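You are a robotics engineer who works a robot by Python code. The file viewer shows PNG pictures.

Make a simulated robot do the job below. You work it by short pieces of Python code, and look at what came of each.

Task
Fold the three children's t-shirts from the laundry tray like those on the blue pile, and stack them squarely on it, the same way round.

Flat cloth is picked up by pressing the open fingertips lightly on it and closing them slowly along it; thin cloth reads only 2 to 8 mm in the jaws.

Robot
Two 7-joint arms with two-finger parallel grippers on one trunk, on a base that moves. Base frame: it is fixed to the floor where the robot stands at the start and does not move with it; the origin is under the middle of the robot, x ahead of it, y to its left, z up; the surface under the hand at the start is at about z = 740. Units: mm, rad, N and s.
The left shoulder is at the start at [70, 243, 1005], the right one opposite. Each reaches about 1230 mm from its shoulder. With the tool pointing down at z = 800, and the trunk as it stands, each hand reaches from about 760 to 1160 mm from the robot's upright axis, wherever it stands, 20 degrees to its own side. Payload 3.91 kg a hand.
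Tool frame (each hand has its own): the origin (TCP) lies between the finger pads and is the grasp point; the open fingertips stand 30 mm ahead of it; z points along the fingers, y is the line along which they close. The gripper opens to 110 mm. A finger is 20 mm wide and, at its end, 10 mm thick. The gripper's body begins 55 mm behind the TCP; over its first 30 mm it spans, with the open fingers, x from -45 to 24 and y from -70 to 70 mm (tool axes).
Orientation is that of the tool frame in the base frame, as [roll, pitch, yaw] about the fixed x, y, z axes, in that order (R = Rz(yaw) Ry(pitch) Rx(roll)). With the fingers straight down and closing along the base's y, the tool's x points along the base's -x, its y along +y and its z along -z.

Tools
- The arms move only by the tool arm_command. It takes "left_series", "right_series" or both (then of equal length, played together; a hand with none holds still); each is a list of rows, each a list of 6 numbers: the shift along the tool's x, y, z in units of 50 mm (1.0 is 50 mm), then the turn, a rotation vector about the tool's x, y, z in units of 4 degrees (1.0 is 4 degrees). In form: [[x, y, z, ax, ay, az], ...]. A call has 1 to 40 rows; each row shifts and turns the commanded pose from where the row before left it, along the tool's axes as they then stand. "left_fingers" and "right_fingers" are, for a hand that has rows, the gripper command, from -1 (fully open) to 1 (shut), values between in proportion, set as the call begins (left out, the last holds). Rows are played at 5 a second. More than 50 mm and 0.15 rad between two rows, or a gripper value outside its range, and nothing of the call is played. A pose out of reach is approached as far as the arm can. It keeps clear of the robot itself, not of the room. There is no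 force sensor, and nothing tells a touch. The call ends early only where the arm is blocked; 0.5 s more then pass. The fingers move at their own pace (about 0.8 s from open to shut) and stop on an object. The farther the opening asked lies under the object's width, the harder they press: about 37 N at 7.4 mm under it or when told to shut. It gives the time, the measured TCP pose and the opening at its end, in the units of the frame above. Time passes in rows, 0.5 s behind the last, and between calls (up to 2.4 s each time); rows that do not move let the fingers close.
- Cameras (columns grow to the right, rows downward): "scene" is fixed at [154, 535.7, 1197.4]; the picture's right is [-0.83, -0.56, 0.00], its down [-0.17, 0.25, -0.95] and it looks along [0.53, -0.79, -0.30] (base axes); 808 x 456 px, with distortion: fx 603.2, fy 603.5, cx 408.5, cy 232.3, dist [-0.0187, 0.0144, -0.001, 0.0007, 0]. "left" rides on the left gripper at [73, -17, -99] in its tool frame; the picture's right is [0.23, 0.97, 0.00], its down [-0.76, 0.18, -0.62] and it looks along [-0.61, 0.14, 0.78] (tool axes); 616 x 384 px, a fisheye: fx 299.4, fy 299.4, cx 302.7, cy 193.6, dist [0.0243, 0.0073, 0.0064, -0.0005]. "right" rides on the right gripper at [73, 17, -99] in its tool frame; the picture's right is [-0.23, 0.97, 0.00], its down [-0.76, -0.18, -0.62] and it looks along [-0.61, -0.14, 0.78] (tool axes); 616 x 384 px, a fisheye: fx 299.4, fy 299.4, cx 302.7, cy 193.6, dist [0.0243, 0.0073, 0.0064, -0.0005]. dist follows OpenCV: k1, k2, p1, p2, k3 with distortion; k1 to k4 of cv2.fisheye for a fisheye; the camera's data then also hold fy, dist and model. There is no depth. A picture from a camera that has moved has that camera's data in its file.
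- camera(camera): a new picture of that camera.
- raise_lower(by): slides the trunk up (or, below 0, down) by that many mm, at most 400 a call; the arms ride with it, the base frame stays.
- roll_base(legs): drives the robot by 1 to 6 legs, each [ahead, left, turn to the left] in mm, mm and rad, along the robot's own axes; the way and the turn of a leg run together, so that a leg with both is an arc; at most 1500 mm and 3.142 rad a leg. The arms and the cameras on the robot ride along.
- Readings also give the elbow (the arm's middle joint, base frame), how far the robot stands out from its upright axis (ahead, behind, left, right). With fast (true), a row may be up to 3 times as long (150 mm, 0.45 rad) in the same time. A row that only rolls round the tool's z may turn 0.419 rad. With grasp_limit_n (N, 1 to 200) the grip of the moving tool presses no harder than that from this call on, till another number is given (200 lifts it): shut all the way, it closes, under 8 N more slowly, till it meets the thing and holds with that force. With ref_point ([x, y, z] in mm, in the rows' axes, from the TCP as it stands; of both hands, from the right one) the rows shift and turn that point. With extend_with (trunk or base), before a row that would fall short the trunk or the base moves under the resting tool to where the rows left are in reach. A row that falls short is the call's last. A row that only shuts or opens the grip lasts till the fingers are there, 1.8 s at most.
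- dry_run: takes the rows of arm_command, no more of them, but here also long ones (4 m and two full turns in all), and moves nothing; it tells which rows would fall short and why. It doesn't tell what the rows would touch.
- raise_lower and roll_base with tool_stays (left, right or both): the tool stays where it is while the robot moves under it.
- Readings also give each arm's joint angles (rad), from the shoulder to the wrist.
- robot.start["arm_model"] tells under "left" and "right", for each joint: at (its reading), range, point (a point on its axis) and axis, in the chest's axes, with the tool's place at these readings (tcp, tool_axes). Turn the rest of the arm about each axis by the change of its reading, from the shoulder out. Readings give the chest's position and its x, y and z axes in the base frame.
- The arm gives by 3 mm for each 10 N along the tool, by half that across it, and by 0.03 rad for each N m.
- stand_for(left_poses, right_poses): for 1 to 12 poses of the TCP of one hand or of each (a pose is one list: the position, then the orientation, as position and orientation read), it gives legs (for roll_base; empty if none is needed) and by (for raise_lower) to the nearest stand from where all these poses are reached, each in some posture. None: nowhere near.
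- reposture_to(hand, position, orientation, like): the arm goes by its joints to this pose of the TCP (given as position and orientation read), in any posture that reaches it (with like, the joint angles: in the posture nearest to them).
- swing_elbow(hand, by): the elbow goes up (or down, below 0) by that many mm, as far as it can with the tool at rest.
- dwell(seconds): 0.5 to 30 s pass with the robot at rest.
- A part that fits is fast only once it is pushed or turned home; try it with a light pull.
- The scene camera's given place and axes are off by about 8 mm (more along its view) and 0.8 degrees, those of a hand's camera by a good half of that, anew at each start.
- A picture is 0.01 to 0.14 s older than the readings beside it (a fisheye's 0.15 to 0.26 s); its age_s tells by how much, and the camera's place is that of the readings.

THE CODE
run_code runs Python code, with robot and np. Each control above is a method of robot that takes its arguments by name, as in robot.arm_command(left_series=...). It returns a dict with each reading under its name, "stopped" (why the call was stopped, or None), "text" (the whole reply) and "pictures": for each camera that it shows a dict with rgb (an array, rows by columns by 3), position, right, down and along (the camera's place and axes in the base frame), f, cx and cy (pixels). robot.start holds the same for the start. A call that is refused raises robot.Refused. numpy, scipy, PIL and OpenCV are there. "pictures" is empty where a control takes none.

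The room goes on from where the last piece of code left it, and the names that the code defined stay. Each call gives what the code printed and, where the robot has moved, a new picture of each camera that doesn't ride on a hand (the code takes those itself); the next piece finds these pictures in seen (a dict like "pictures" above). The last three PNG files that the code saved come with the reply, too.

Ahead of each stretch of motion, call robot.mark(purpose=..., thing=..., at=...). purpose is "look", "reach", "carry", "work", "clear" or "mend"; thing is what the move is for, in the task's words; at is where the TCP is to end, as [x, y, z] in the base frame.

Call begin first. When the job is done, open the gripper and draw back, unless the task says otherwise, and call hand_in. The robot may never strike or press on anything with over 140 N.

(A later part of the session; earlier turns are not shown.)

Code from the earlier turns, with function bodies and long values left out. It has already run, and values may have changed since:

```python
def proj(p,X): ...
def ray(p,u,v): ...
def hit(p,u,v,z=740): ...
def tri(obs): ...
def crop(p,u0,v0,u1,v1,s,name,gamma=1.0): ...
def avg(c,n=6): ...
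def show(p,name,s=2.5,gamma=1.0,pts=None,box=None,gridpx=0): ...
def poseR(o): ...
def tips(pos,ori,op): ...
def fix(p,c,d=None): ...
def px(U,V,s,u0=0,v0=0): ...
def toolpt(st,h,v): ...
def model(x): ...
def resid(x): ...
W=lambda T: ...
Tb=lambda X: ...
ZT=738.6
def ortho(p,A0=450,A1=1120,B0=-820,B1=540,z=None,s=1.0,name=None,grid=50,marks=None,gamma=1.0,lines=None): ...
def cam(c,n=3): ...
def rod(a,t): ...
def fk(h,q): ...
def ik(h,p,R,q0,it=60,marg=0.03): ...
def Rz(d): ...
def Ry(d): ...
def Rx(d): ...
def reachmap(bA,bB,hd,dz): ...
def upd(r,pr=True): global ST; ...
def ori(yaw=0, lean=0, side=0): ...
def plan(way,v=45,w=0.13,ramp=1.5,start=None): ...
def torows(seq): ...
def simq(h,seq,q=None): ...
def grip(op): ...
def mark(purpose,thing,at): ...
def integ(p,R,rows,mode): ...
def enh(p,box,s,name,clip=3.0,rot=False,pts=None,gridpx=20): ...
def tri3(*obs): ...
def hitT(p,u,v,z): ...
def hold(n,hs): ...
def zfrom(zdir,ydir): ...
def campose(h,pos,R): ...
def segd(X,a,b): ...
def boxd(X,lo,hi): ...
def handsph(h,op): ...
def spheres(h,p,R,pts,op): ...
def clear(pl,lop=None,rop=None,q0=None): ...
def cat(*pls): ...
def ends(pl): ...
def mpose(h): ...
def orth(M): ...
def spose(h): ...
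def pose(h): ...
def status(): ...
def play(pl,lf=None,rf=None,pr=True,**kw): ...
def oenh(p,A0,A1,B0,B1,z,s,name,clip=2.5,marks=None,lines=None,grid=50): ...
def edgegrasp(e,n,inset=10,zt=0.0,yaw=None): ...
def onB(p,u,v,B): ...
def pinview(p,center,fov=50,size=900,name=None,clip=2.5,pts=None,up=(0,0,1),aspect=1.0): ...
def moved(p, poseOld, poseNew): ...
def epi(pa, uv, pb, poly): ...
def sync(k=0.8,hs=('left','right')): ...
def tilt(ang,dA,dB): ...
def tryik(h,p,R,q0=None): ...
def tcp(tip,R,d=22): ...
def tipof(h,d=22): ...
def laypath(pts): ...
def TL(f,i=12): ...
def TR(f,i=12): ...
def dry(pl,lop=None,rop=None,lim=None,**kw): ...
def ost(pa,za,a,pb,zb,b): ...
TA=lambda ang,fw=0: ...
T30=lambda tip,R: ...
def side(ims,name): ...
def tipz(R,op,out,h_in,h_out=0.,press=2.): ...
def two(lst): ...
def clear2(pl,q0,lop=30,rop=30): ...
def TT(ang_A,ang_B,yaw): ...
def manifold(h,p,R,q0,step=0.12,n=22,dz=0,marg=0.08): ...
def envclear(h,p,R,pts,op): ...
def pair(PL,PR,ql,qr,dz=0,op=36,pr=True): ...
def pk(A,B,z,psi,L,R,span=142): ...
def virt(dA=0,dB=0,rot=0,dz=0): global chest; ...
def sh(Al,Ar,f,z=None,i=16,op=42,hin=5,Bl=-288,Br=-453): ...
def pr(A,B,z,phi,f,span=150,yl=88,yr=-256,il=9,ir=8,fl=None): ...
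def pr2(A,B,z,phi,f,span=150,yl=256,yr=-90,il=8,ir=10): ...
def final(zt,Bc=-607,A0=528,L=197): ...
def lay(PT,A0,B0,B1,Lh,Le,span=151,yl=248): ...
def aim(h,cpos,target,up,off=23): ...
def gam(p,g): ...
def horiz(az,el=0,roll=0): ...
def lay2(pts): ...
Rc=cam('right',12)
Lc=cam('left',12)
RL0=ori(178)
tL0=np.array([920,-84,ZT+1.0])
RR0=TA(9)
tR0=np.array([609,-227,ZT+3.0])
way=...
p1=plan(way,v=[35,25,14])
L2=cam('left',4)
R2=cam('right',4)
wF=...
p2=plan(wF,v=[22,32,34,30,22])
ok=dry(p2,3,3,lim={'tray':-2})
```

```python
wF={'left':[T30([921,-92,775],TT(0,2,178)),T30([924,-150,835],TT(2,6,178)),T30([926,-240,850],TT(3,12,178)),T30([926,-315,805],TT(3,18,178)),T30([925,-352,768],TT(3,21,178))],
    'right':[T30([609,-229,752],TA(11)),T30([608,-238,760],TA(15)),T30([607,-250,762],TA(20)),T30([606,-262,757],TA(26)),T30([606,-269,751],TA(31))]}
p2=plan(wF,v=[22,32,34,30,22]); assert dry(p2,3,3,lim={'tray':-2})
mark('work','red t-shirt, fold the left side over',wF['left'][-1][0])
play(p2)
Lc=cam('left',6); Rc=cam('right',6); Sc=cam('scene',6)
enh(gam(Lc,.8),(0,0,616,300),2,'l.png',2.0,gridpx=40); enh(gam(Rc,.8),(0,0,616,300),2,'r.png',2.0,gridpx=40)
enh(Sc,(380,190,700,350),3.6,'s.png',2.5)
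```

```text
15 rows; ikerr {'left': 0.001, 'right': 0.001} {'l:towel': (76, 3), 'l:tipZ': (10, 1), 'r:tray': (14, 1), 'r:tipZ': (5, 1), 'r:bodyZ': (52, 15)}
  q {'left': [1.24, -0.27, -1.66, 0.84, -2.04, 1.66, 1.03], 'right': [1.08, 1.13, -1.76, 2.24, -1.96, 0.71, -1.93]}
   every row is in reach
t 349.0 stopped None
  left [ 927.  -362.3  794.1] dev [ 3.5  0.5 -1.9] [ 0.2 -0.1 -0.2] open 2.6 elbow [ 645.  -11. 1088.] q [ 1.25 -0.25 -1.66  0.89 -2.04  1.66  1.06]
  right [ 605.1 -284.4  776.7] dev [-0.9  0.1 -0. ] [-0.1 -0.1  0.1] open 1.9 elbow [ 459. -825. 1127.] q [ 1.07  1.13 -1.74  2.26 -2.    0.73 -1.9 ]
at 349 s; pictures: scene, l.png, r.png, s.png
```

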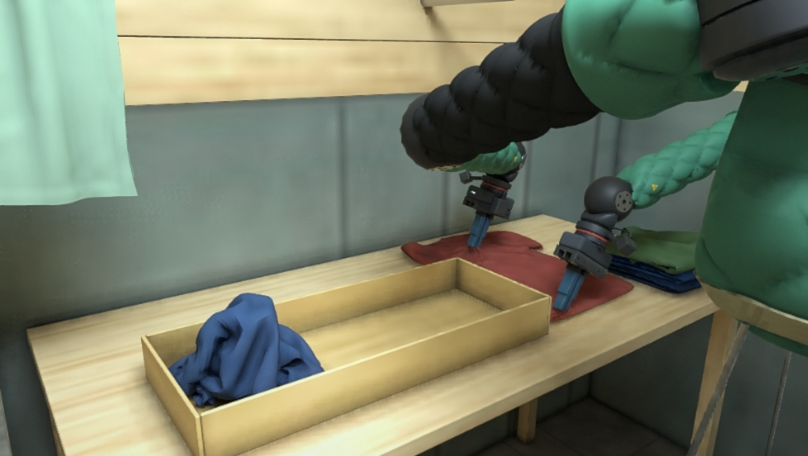

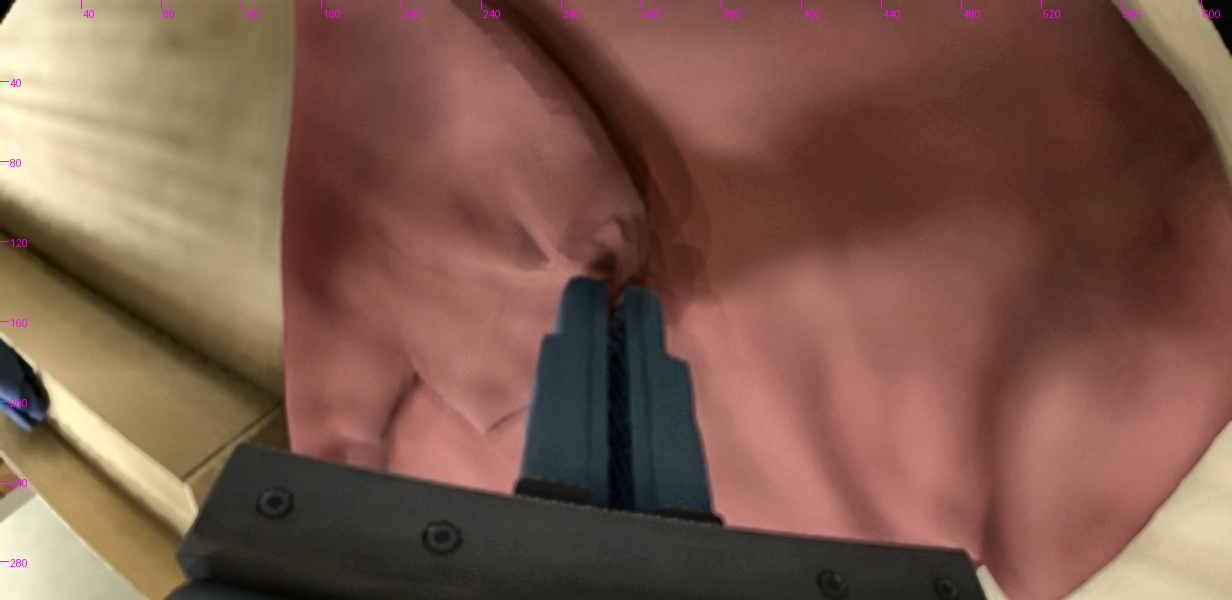

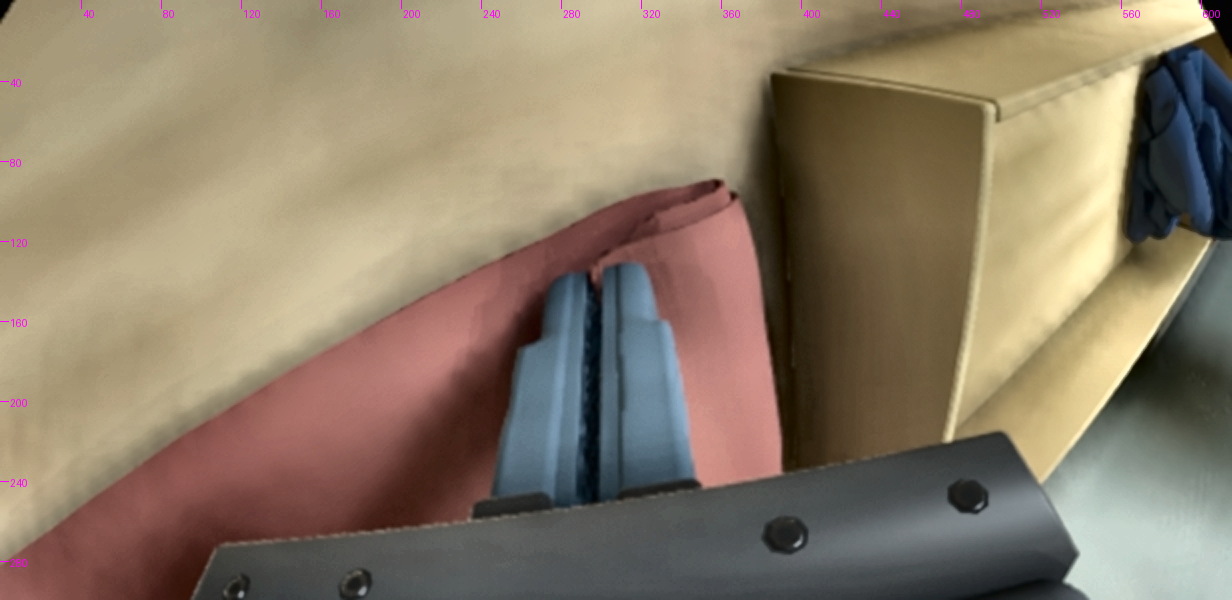

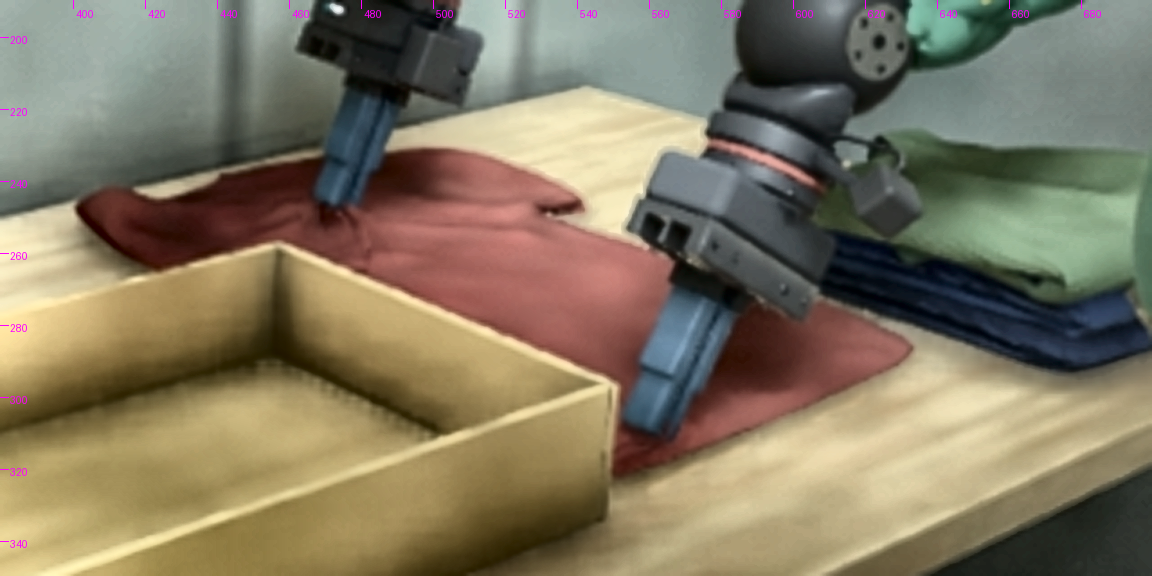

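```python
print('L fold',[hitT(Lc,u,v,ZT+7).round(0).tolist() for u,v in((146,2),(144,50),(141,100),(140,150),(143,200),(145,222))])
print('R fold',[hitT(Rc,u,v,ZT+7).round(0).tolist() for u,v in((361,92),(368,100),(379,140),(386,190),(390,232))])
print('S far corner',[hitT(Sc,401,247,ZT+z).round(0).tolist() for z in(3,8,15)],'S hem R',hitT(Sc,633,286.5,ZT+2).round(0),'armpit',hitT(Sc,530,248.5,ZT+2).round(0),hitT(Lc,492,283,ZT+2).round(0))
print('tray', hitT(Lc,140,203,ZT).round(0), hitT(Rc,386,37,ZT).round(0))
side([oenh(Lc,560,1100,-600,-120,6,1.5,None),oenh(Rc,560,1100,-600,-120,6,1.5,None),oenh(Sc,560,1100,-600,-120,4,1.5,None)],'o.png')
```

```text
L fold [[990.0, -216.0, 746.0], [956.0, -216.0, 746.0], [917.0, -212.0, 746.0], [871.0, -206.0, 746.0], [816.0, -201.0, 746.0], [786.0, -199.0, 746.0]]
R fold [[593.0, -224.0, 746.0], [599.0, -220.0, 746.0], [628.0, -215.0, 746.0], [669.0, -213.0, 746.0], [714.0, -211.0, 746.0]]
S far corner [[1078.0, -262.0, 742.0], [1066.0, -253.0, 747.0], [1049.0, -240.0, 754.0]] S hem R [ 608. -503.  741.] armpit [ 896. -513.  741.] [ 874. -497.  741.]
tray [ 801. -187.  739.] [ 569. -194.  739.]
at 349 s; pictures: none, as the robot has not moved
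```

```python
sync()
wF={'left':[T30([937,-366,768],TT(4,21,178)),T30([948,-379,760],TT(5,21,178))],
    'right':[T30([604,-273,751],TA(32)),T30([602,-276,750],TA(33))]}
p2=plan(wF,v=16); assert dry(p2,3,3,lim={'tray':-2})
play(p2)
Lc=cam('left',6); Rc=cam('right',6); Sc=cam('scene',6)
enh(gam(Lc,.8),(0,0,616,300),2,'l.png',2.0,gridpx=40); enh(gam(Rc,.8),(0,0,616,300),2,'r.png',2.0,gridpx=40)
side([oenh(Lc,560,1100,-600,-120,6,1.5,None),oenh(Rc,560,1100,-600,-120,6,1.5,None)],'o.png')
```

```text
4 rows; ikerr {'left': 0.001, 'right': 0.001} {'l:back': (53, 4), 'l:tipZ': (18, 4), 'r:tipZ': (7, 4), 'r:bodyZ': (48, 4)}
  q {'left': [1.23, -0.36, -1.67, 0.68, -2.06, 1.6, 0.98], 'right': [1.06, 1.15, -1.75, 2.24, -1.94, 0.68, -1.96]}
   every row is in reach
t 350.5 stopped None
  left [ 944.6 -388.1  788.8] dev [-0.8  1.7  0.9] [-0.1 -0.   0.3] open 2.6 elbow [ 632.  -57. 1094.] q [ 1.24 -0.33 -1.67  0.73 -2.05  1.61  1.01]
  right [ 603.5 -292.2  776.5] dev [1.5 0.2 1.3] [-0.2  0.1  0.1] open 1.9 elbow [ 451. -832. 1127.] q [ 1.06  1.15 -1.74  2.26 -1.96  0.69 -1.95]
at 351 s; pictures: scene, l.png, r.png, o.png
```

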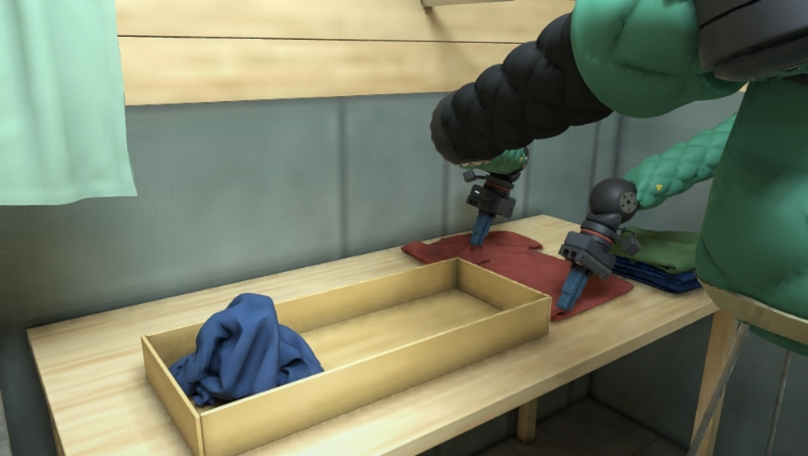

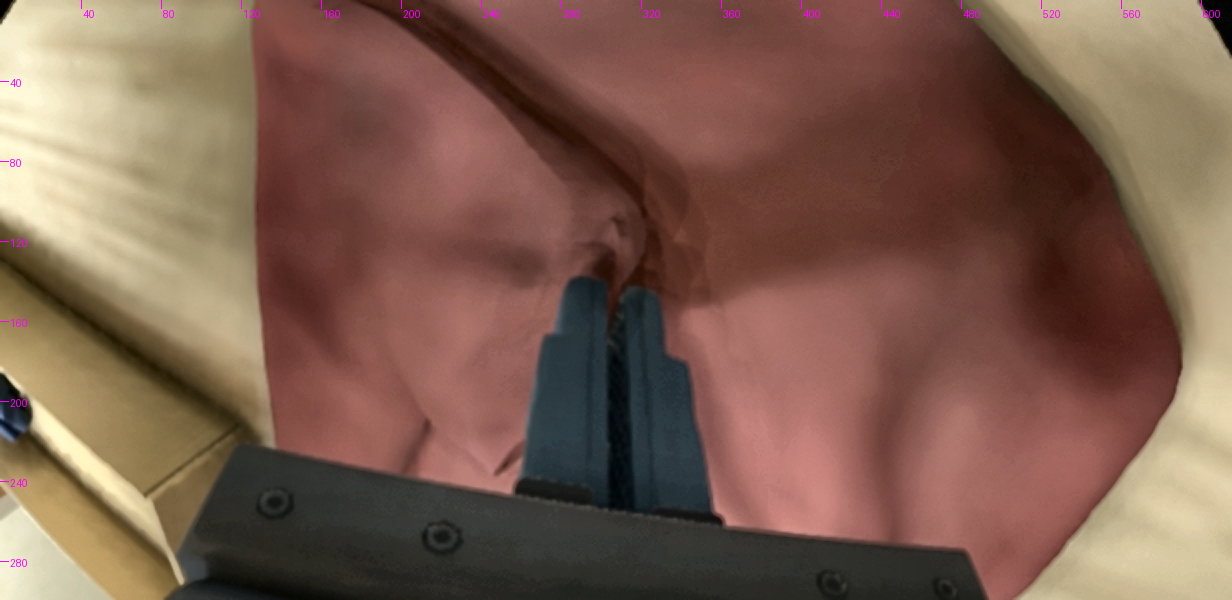

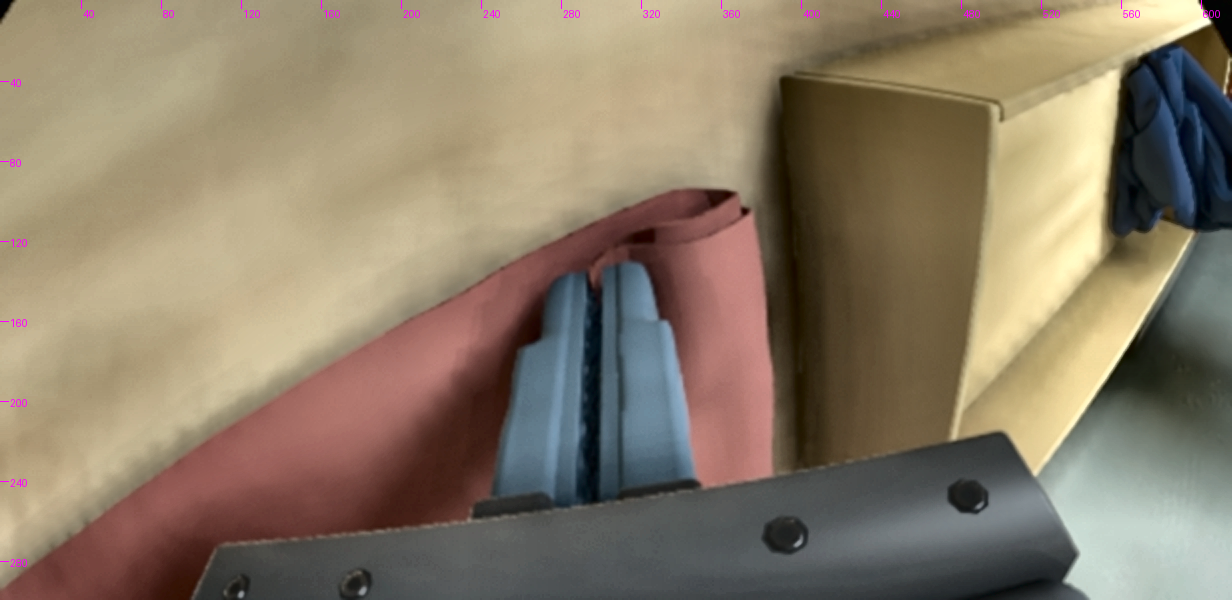

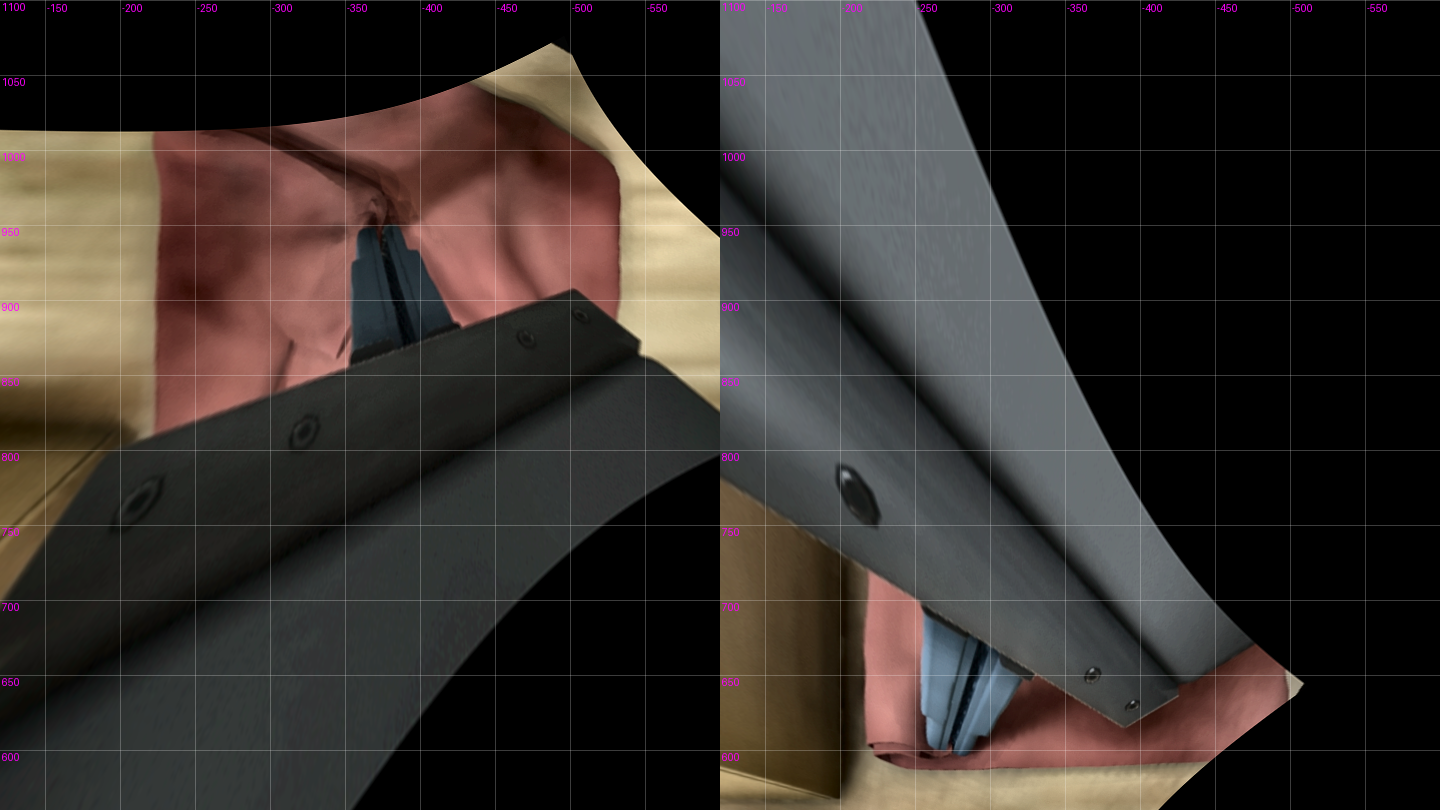

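```python
sync()
w3={'left':[T30([946,-392,795],TT(4,18,178)),T30([880,-310,875],TT(2,4,178)),T30([730,-300,890],TT(0,0,178)),T30([635,-400,875],TT(0,-2,180)),T30([612,-470,835],TT(0,-2,180))],
    'right':[T30([602,-294,778],TA(30)),T30([640,-450,880],TA(16)),T30([760,-580,900],TA(8)),T30([880,-585,885],TA(2)),T30([915,-560,860],TA(0,2))]}
p3=cat(hold(2,['left','right']),plan(w3,v=[22,45,48,48,40])); ok=dry(p3,26,17)
if ok:
    mark('reach','red t-shirt, right sleeve and right hem corner',w3['right'][-1][0])
    play(p3,lf=26,rf=17)
    Lc=cam('left',8); Rc=cam('right',8); Sc=cam('scene',6)
    enh(gam(Lc,.8),(0,0,616,300),2,'l.png',2.0,gridpx=40); enh(gam(Rc,.8),(0,0,616,300),2,'r.png',2.0,gridpx=40)
    side([oenh(Lc,540,1100,-620,-160,4,1.6,None),oenh(Rc,540,1100,-620,-160,4,1.6,None)],'o.png')
```

```text
19 rows; ikerr {'left': 0.001, 'right': 0.0} {'l:rail': (118, 12), 'l:back': (53, 4), 'l:pile': (33, 19), 'l:tipZ': (14, 1), 'r:tipZ': (3, 1), 'r:bodyZ': (49, 1)}
  q {'left': [1.11, -0.14, -1.57, 1.65, -2.02, 1.63, 1.68], 'right': [1.38, 1.12, -1.64, 1.66, -1.7, 1.31, -2.49]}
   every row is in reach
t 355.3 stopped None
  left [ 609.7 -473.3  865.4] dev [-2.3 -4.4  0.4] [ 0.1  0.1 -0.1] open 25.8 elbow [ 627.   36. 1021.] q [ 1.12 -0.15 -1.56  1.67 -2.03  1.65  1.69]
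  right [ 911.9 -560.9  888.3] dev [-2.1 -0.9 -1.7] [-0.   0.1  0.2] open 17.3 elbow [ 487. -824. 1205.] q [ 1.4   1.14 -1.65  1.69 -1.7   1.31 -2.48]
at 355 s; pictures: scene, l.png, r.png, o.png
```

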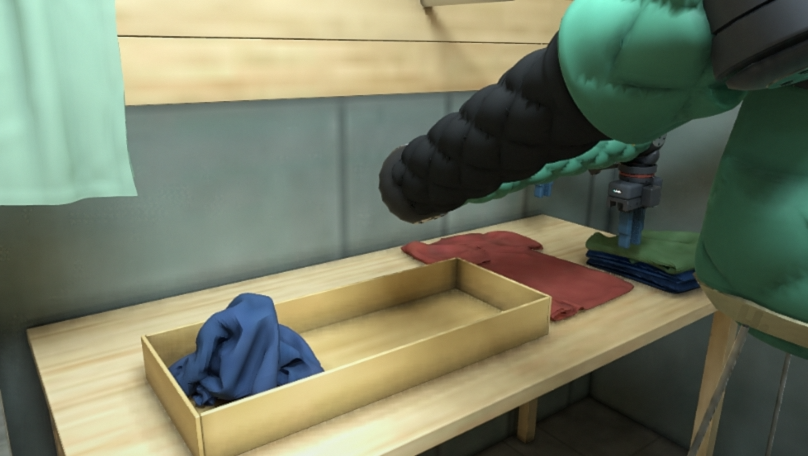

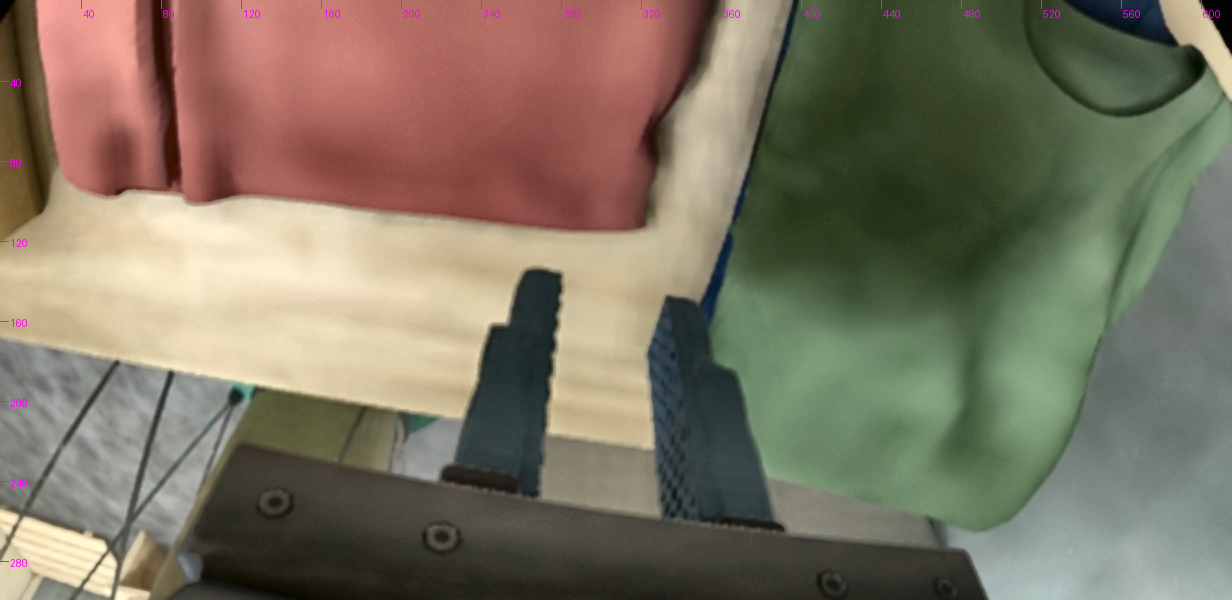

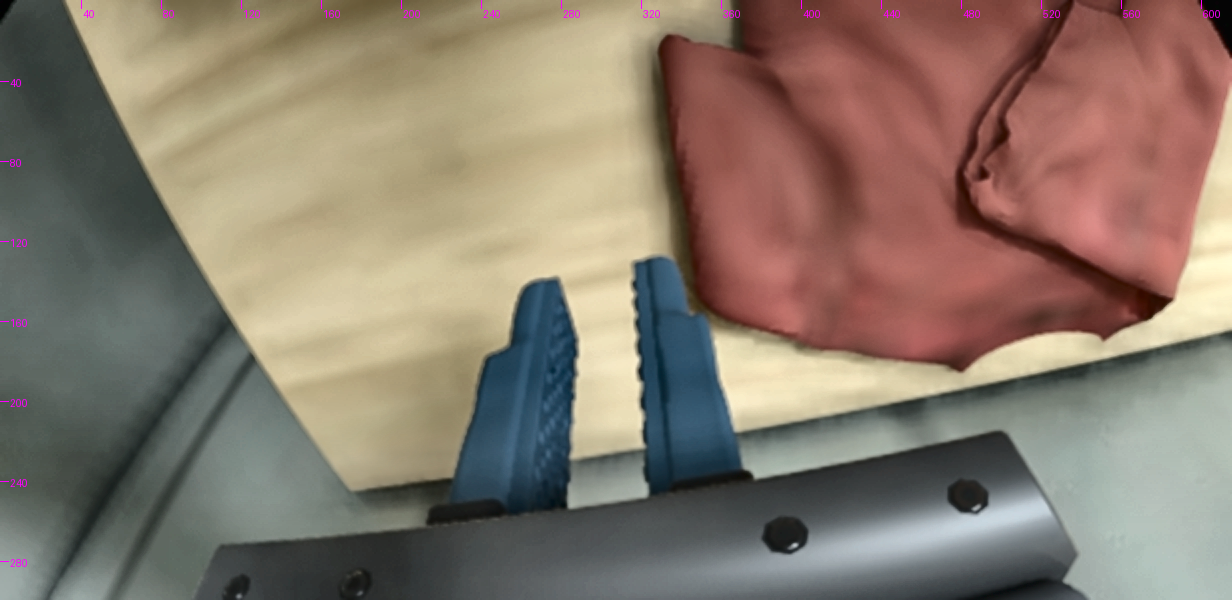

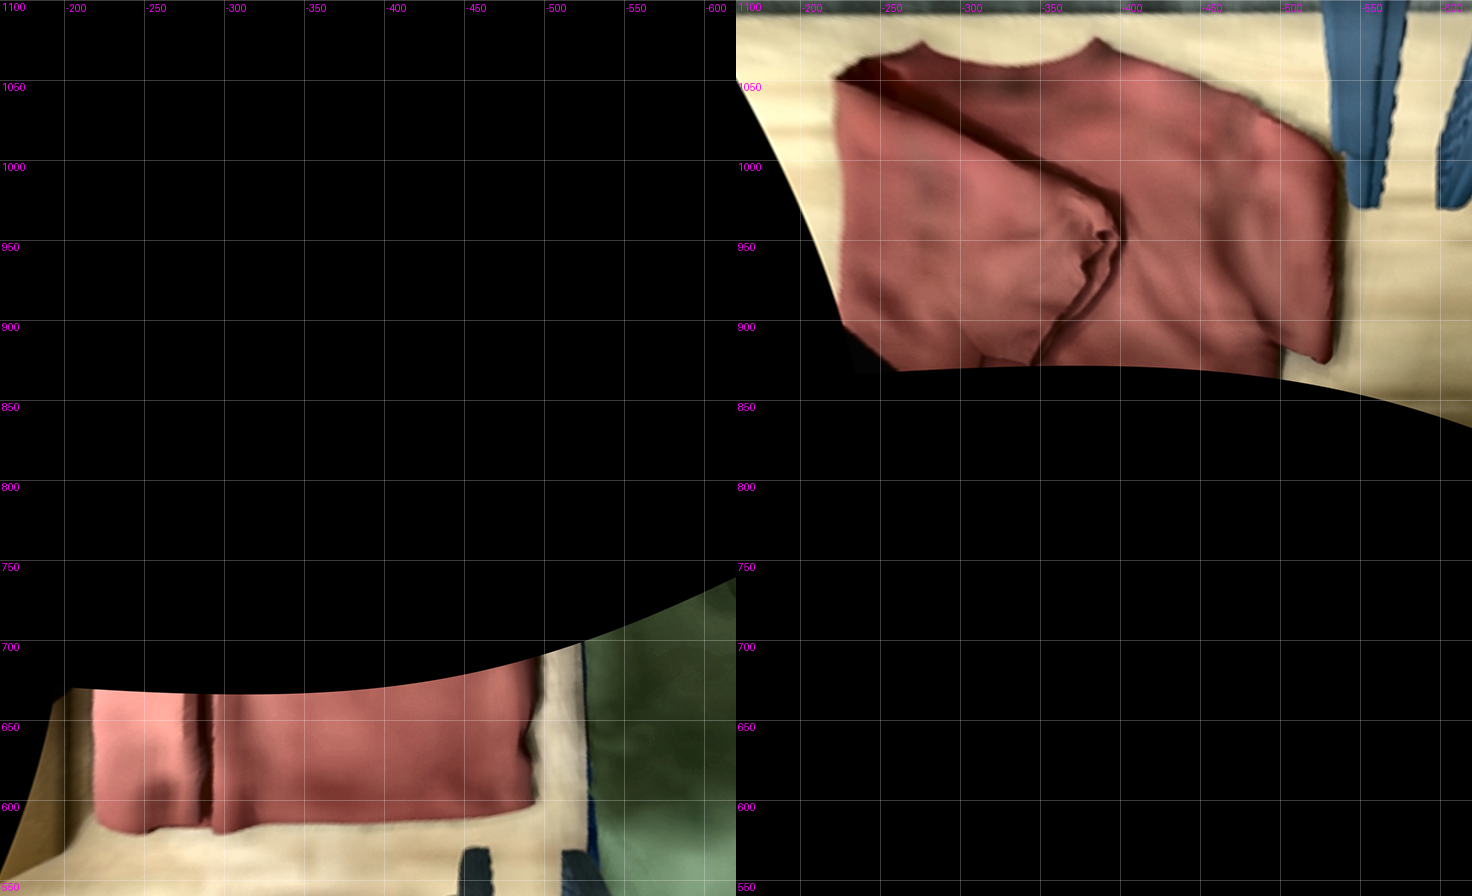

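```python
sync()
RL0=ori(180); tL0=np.array([609,-483,ZT+1.0]); RR0=ori(0); tR0=np.array([944,-523,ZT+2.0])
way={'left':[T30([609,-481,785],RL0),T30([609,-483,758],RL0),T30(tL0,RL0)],'right':[T30([938,-528,792],RR0),T30([944,-523,762],RR0),T30(tR0,RR0)]}
p1=plan(way,v=[35,25,14]); ok=dry(p1,31,35)
if ok:
    play(p1,lf=31,rf=35)
    L1=cam('left',4); R1=cam('right',4)
    side([enh(gam(L1,.8),(200,40,400,240),3,None,2.5),enh(gam(R1,.7),(200,40,400,240),3,None,2.5)],'l.png')
```

```text
7 rows; ikerr {'left': 0.001, 'right': 0.001} {'l:pile': (-7, 5), 'l:tipZ': (1, 7), 'r:tipZ': (2, 7)}
  q {'left': [1.04, -0.17, -1.66, 1.53, -2.09, 1.56, 1.64], 'right': [1.28, 0.97, -1.69, 1.48, -1.72, 1.2, -2.49]}
   every row is in reach
t 357.1 stopped None
  left [ 610.7 -482.1  772.5] dev [1.7 0.9 2.9] [-0.2 -0.   0.3] open 30.4 elbow [608.  20. 988.] q [ 1.04 -0.17 -1.66  1.54 -2.1   1.57  1.65]
  right [ 945.1 -521.8  774.4] dev [1.1 1.2 3.8] [ 0.1 -0.3  0.1] open 35.3 elbow [ 549. -771. 1156.] q [ 1.27  0.98 -1.68  1.5  -1.74  1.2  -2.48]
at 357 s; pictures: scene, l.png
```

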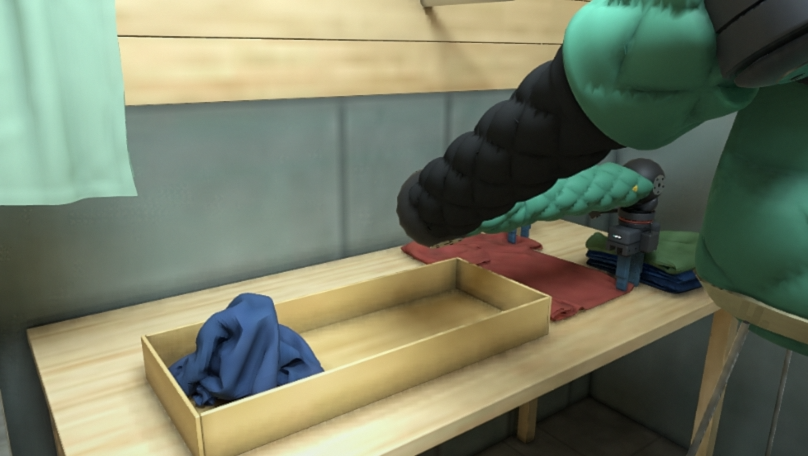

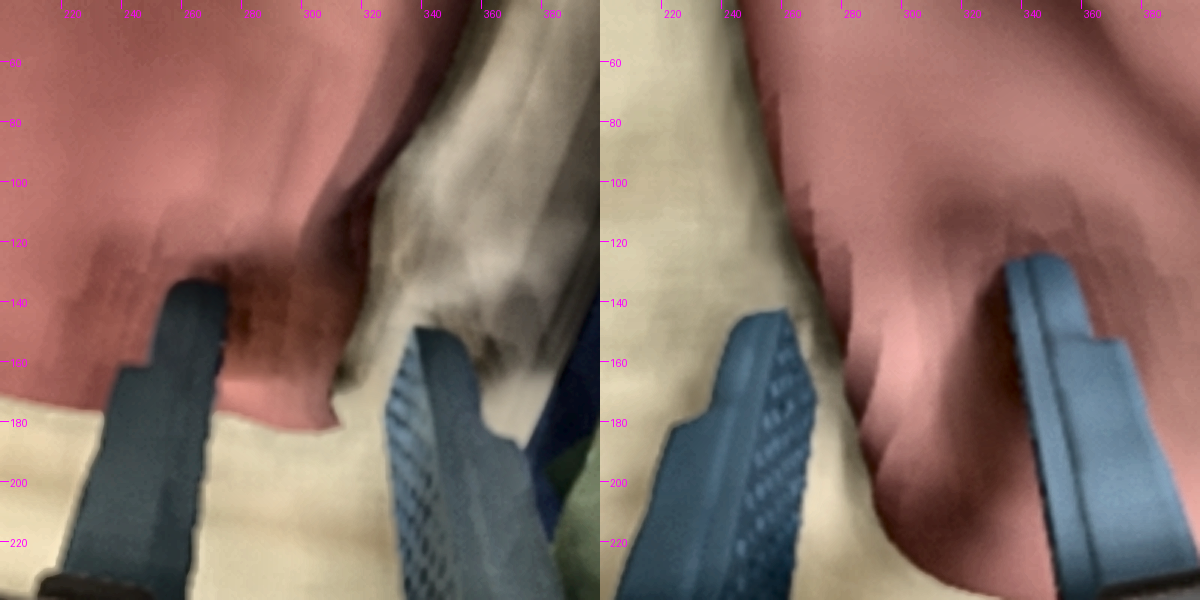

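```python
mark('work','red t-shirt, pinch the right side',T30(tR0,RR0)[0])
play(hold(2,['left','right']),lf=0,rf=0)
L2=cam('left',4); R2=cam('right',4)
side([enh(gam(L2,.8),(200,40,400,240),3,None,2.5),enh(gam(R2,.7),(200,40,400,240),3,None,2.5)],'l2.png')
wF={'left':[T30([608,-480,755],TT(0,-2,180)),T30([607,-462,778],TT(0,-6,180)),T30([605,-425,788],TT(0,-12,180)),T30([603,-385,772],TT(0,-19,180)),T30([602,-364,756],TT(0,-24,180))],
    'right':[T30([944,-519,768],TA(-1)),T30([946,-485,812],TA(-5)),T30([948,-425,828],TA(-11)),T30([950,-355,800],TA(-19)),T30([951,-322,768],TA(-25))]}
p2=plan(wF,v=[20,30,32,30,22]); ok=dry(p2,3,3,lim={'tray':25})
```

```text
t 358.0 stopped None
  left [ 611.  -482.4  772.4] dev [2.  0.6 2.8] [-0.1  0.1  0.3] open 2.2 elbow [606.  20. 988.] q [ 1.04 -0.18 -1.66  1.54 -2.1   1.57  1.65]
  right [ 945.6 -521.5  774.2] dev [1.6 1.5 3.6] [ 0.2 -0.3  0. ] open 3.1 elbow [ 549. -771. 1156.] q [ 1.27  0.98 -1.68  1.5  -1.73  1.2  -2.48]
12 rows; ikerr {'left': 0.001, 'right': 0.001} {'l:tray': (55, 12), 'l:pile': (7, 1), 'l:tipZ': (6, 1), 'r:tipZ': (11, 1)}
  q {'left': [0.94, 0.22, -1.56, 1.9, -2.19, 1.22, 1.57], 'right': [1.36, 0.58, -1.81, 1.46, -1.94, 1.58, -2.09]}
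   every row is in reach
at 358 s; pictures: scene, l2.png
```

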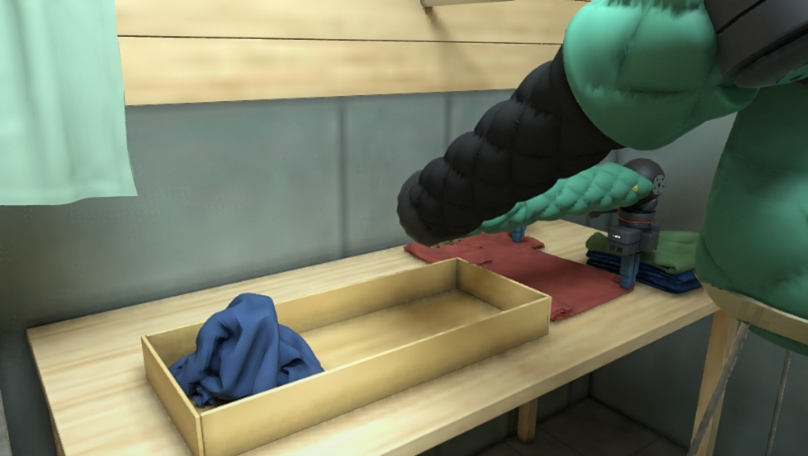

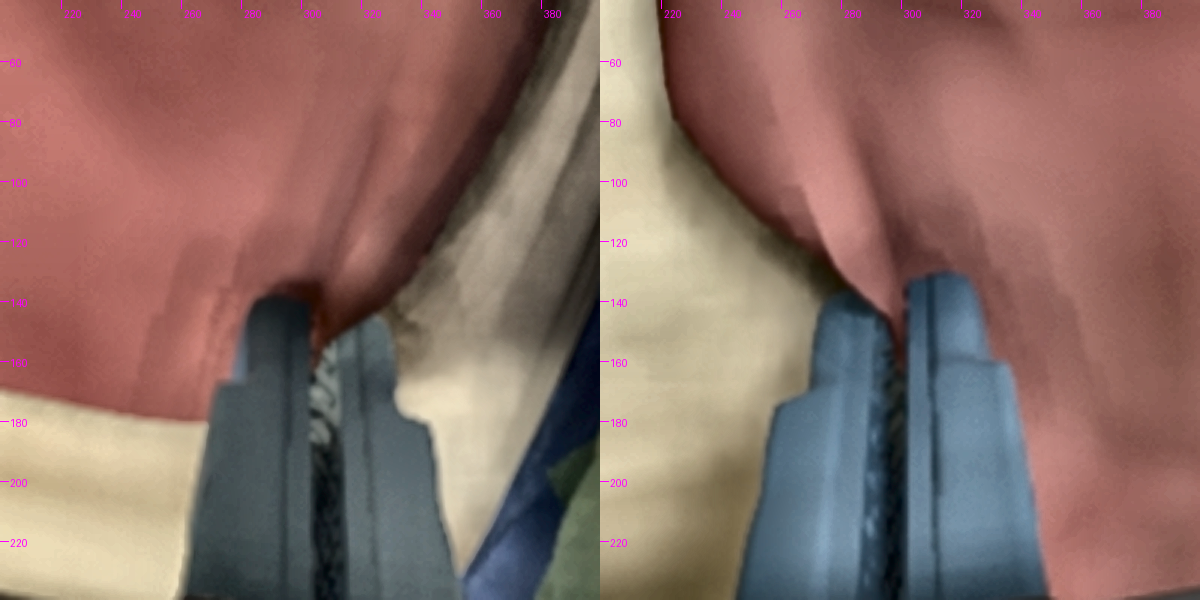

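```python
mark('work','red t-shirt, fold the right side over',wF['right'][-1][0])
play(p2)
Lc=cam('left',6); Rc=cam('right',6); Sc=cam('scene',6)
enh(gam(Lc,.8),(0,0,616,300),2,'l.png',2.0,gridpx=40); enh(gam(Rc,.8),(0,0,616,300),2,'r.png',2.0,gridpx=40)
side([oenh(Lc,540,1100,-560,-160,6,1.6,None),oenh(Rc,540,1100,-560,-160,6,1.6,None)],'o.png')
```

```text
t 361.1 stopped None
  left [ 603.7 -351.   785.8] dev [1.7 0.8 2.4] [0.4 0.1 0.3] open 2.2 elbow [570. 226. 941.] q [ 0.94  0.21 -1.56  1.92 -2.21  1.25  1.58]
  right [ 950.6 -309.2  795.5] dev [-0.4  0.1  0.3] [ 0.  -0.5 -0.1] open 3.1 elbow [ 671. -606. 1156.] q [ 1.37  0.6  -1.81  1.5  -1.95  1.59 -2.06]
at 361 s; pictures: scene, l.png, r.png, o.png
```

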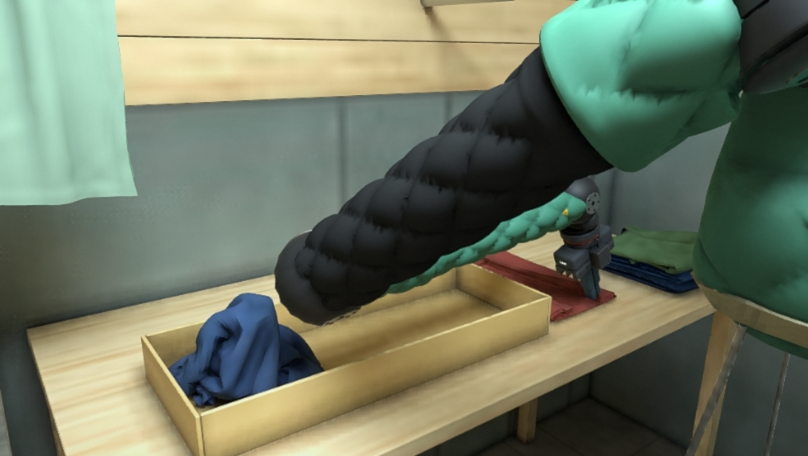

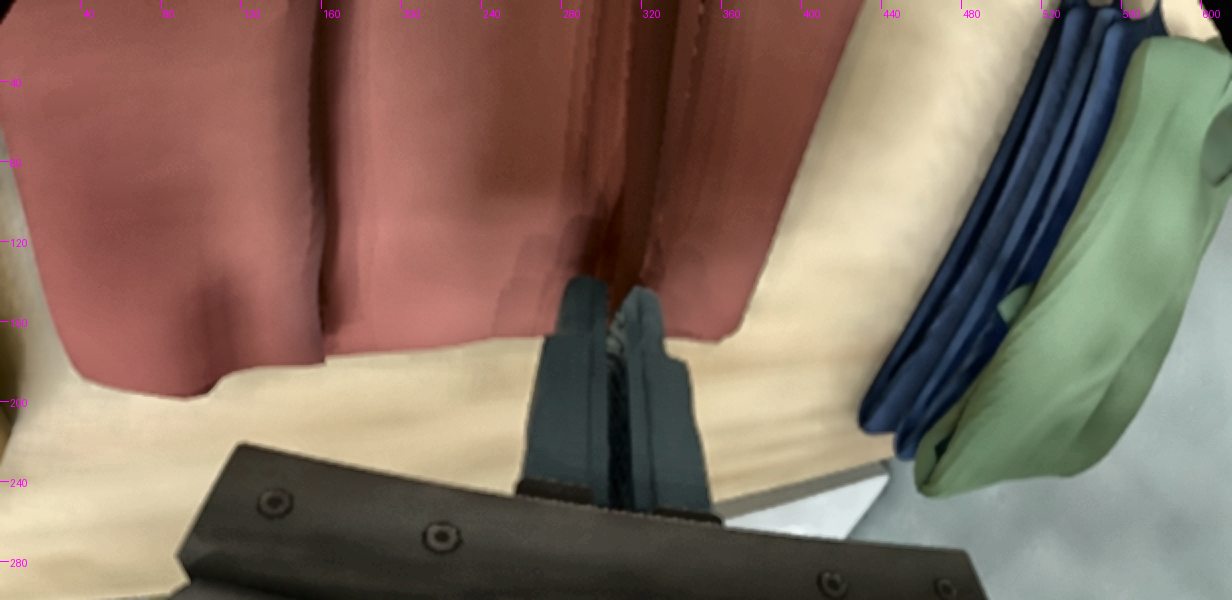

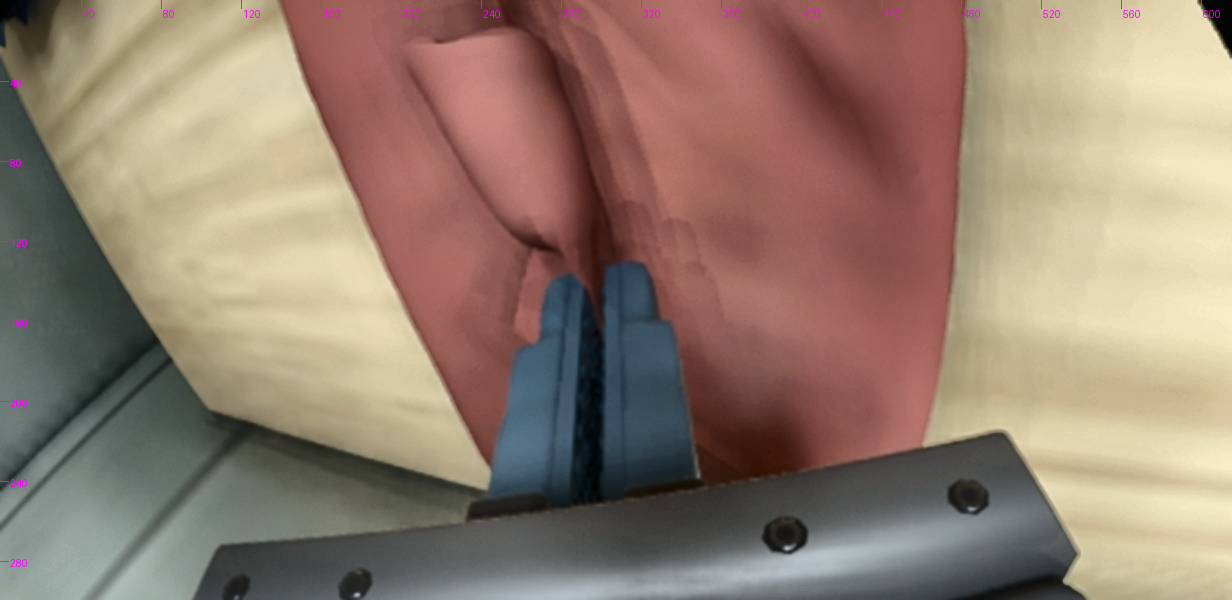

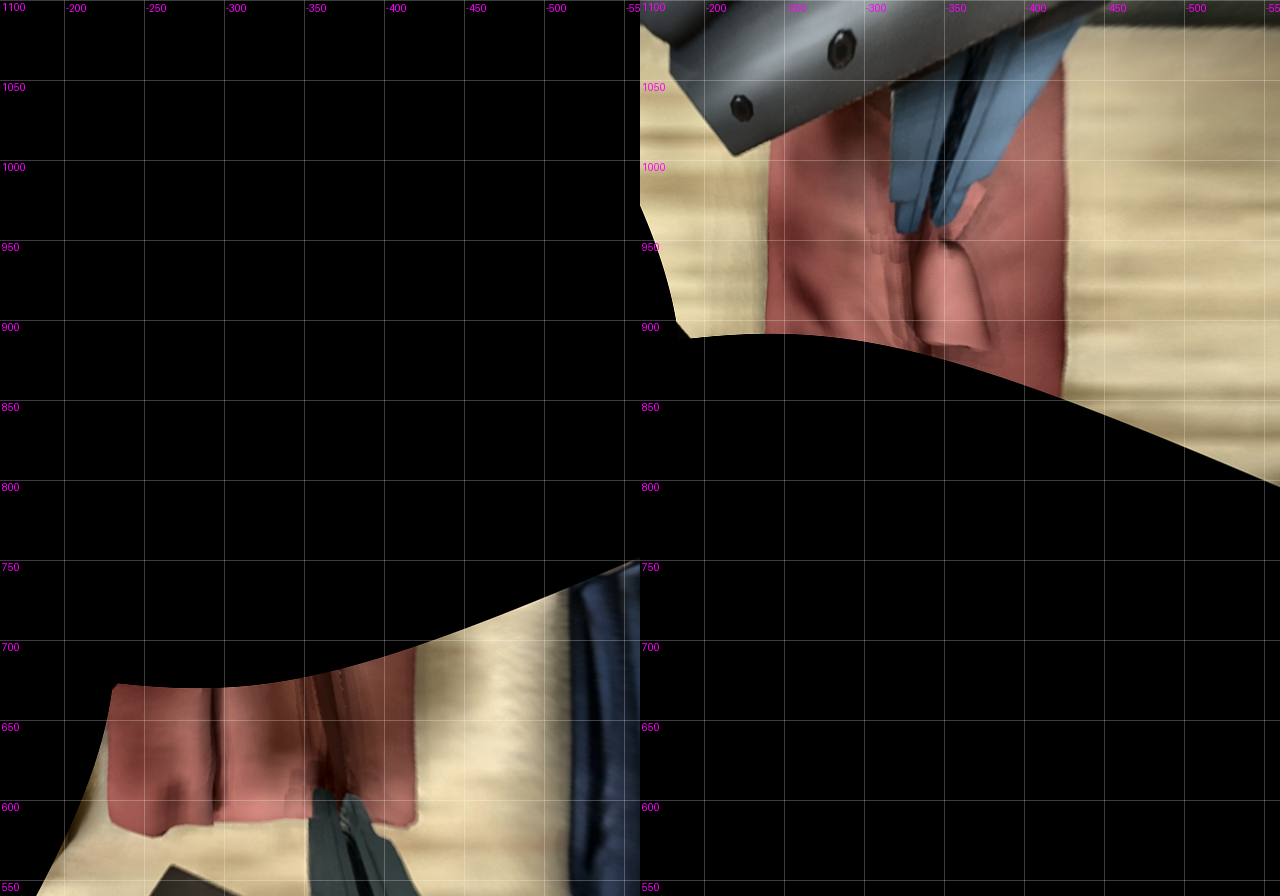

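```python
sync()
w3={'left':[T30([602,-352,782],TT(0,-22,180)),T30([660,-290,860],TT(0,-14,160)),T30([760,-215,890],TT(4,-12,125))],
    'right':[T30([951,-313,790],TA(-22)),T30([945,-335,810],TA(-10)),T30([935,-362,812],TA(2))]}
p3=cat(hold(2,['left','right']),plan(w3,v=[22,42,42])); ok=dry(p3,24,24,lim={'tray':20})
if ok:
    mark('reach','red t-shirt, doubled-back cuff of the right sleeve',T30([925,-365,750],TA(5))[0])
    play(p3,lf=24,rf=24)
    Lc=cam('left',8); Rc=cam('right',8); Sc=cam('scene',6)
    enh(gam(Lc,.8),(0,0,616,300),2,'l.png',2.0,gridpx=40); enh(gam(Rc,.8),(0,0,616,300),2,'r.png',2.0,gridpx=40)
    side([oenh(Lc,540,1100,-560,-160,8,1.6,None),oenh(Rc,540,1100,-560,-160,12,1.6,None)],'o.png')
```

```text
13 rows; ikerr {'left': 0.001, 'right': 0.001} {'l:towel': (67, 13), 'l:tray': (51, 1), 'l:tipZ': (10, 1), 'r:tipZ': (21, 1)}
  q {'left': [1.3, 0.38, -1.55, 1.88, -1.87, 1.35, 0.45], 'right': [1.32, 0.84, -1.63, 1.61, -1.73, 1.31, -2.26]}
   every row is in reach
t 364.6 stopped None
  left [ 757.8 -207.3  920.5] dev [-0.1  1.4  1.2] [-0.2  0.   0.2] open 24.5 elbow [ 621.  320. 1113.] q [ 1.29  0.38 -1.54  1.9  -1.89  1.36  0.47]
  right [ 937.4 -362.3  844.7] dev [2.4 0.7 2.7] [-0.2 -0.1  0. ] open 24.3 elbow [ 595. -725. 1164.] q [ 1.32  0.86 -1.62  1.63 -1.74  1.31 -2.25]
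at 365 s; pictures: scene, l.png, r.png, o.png
```

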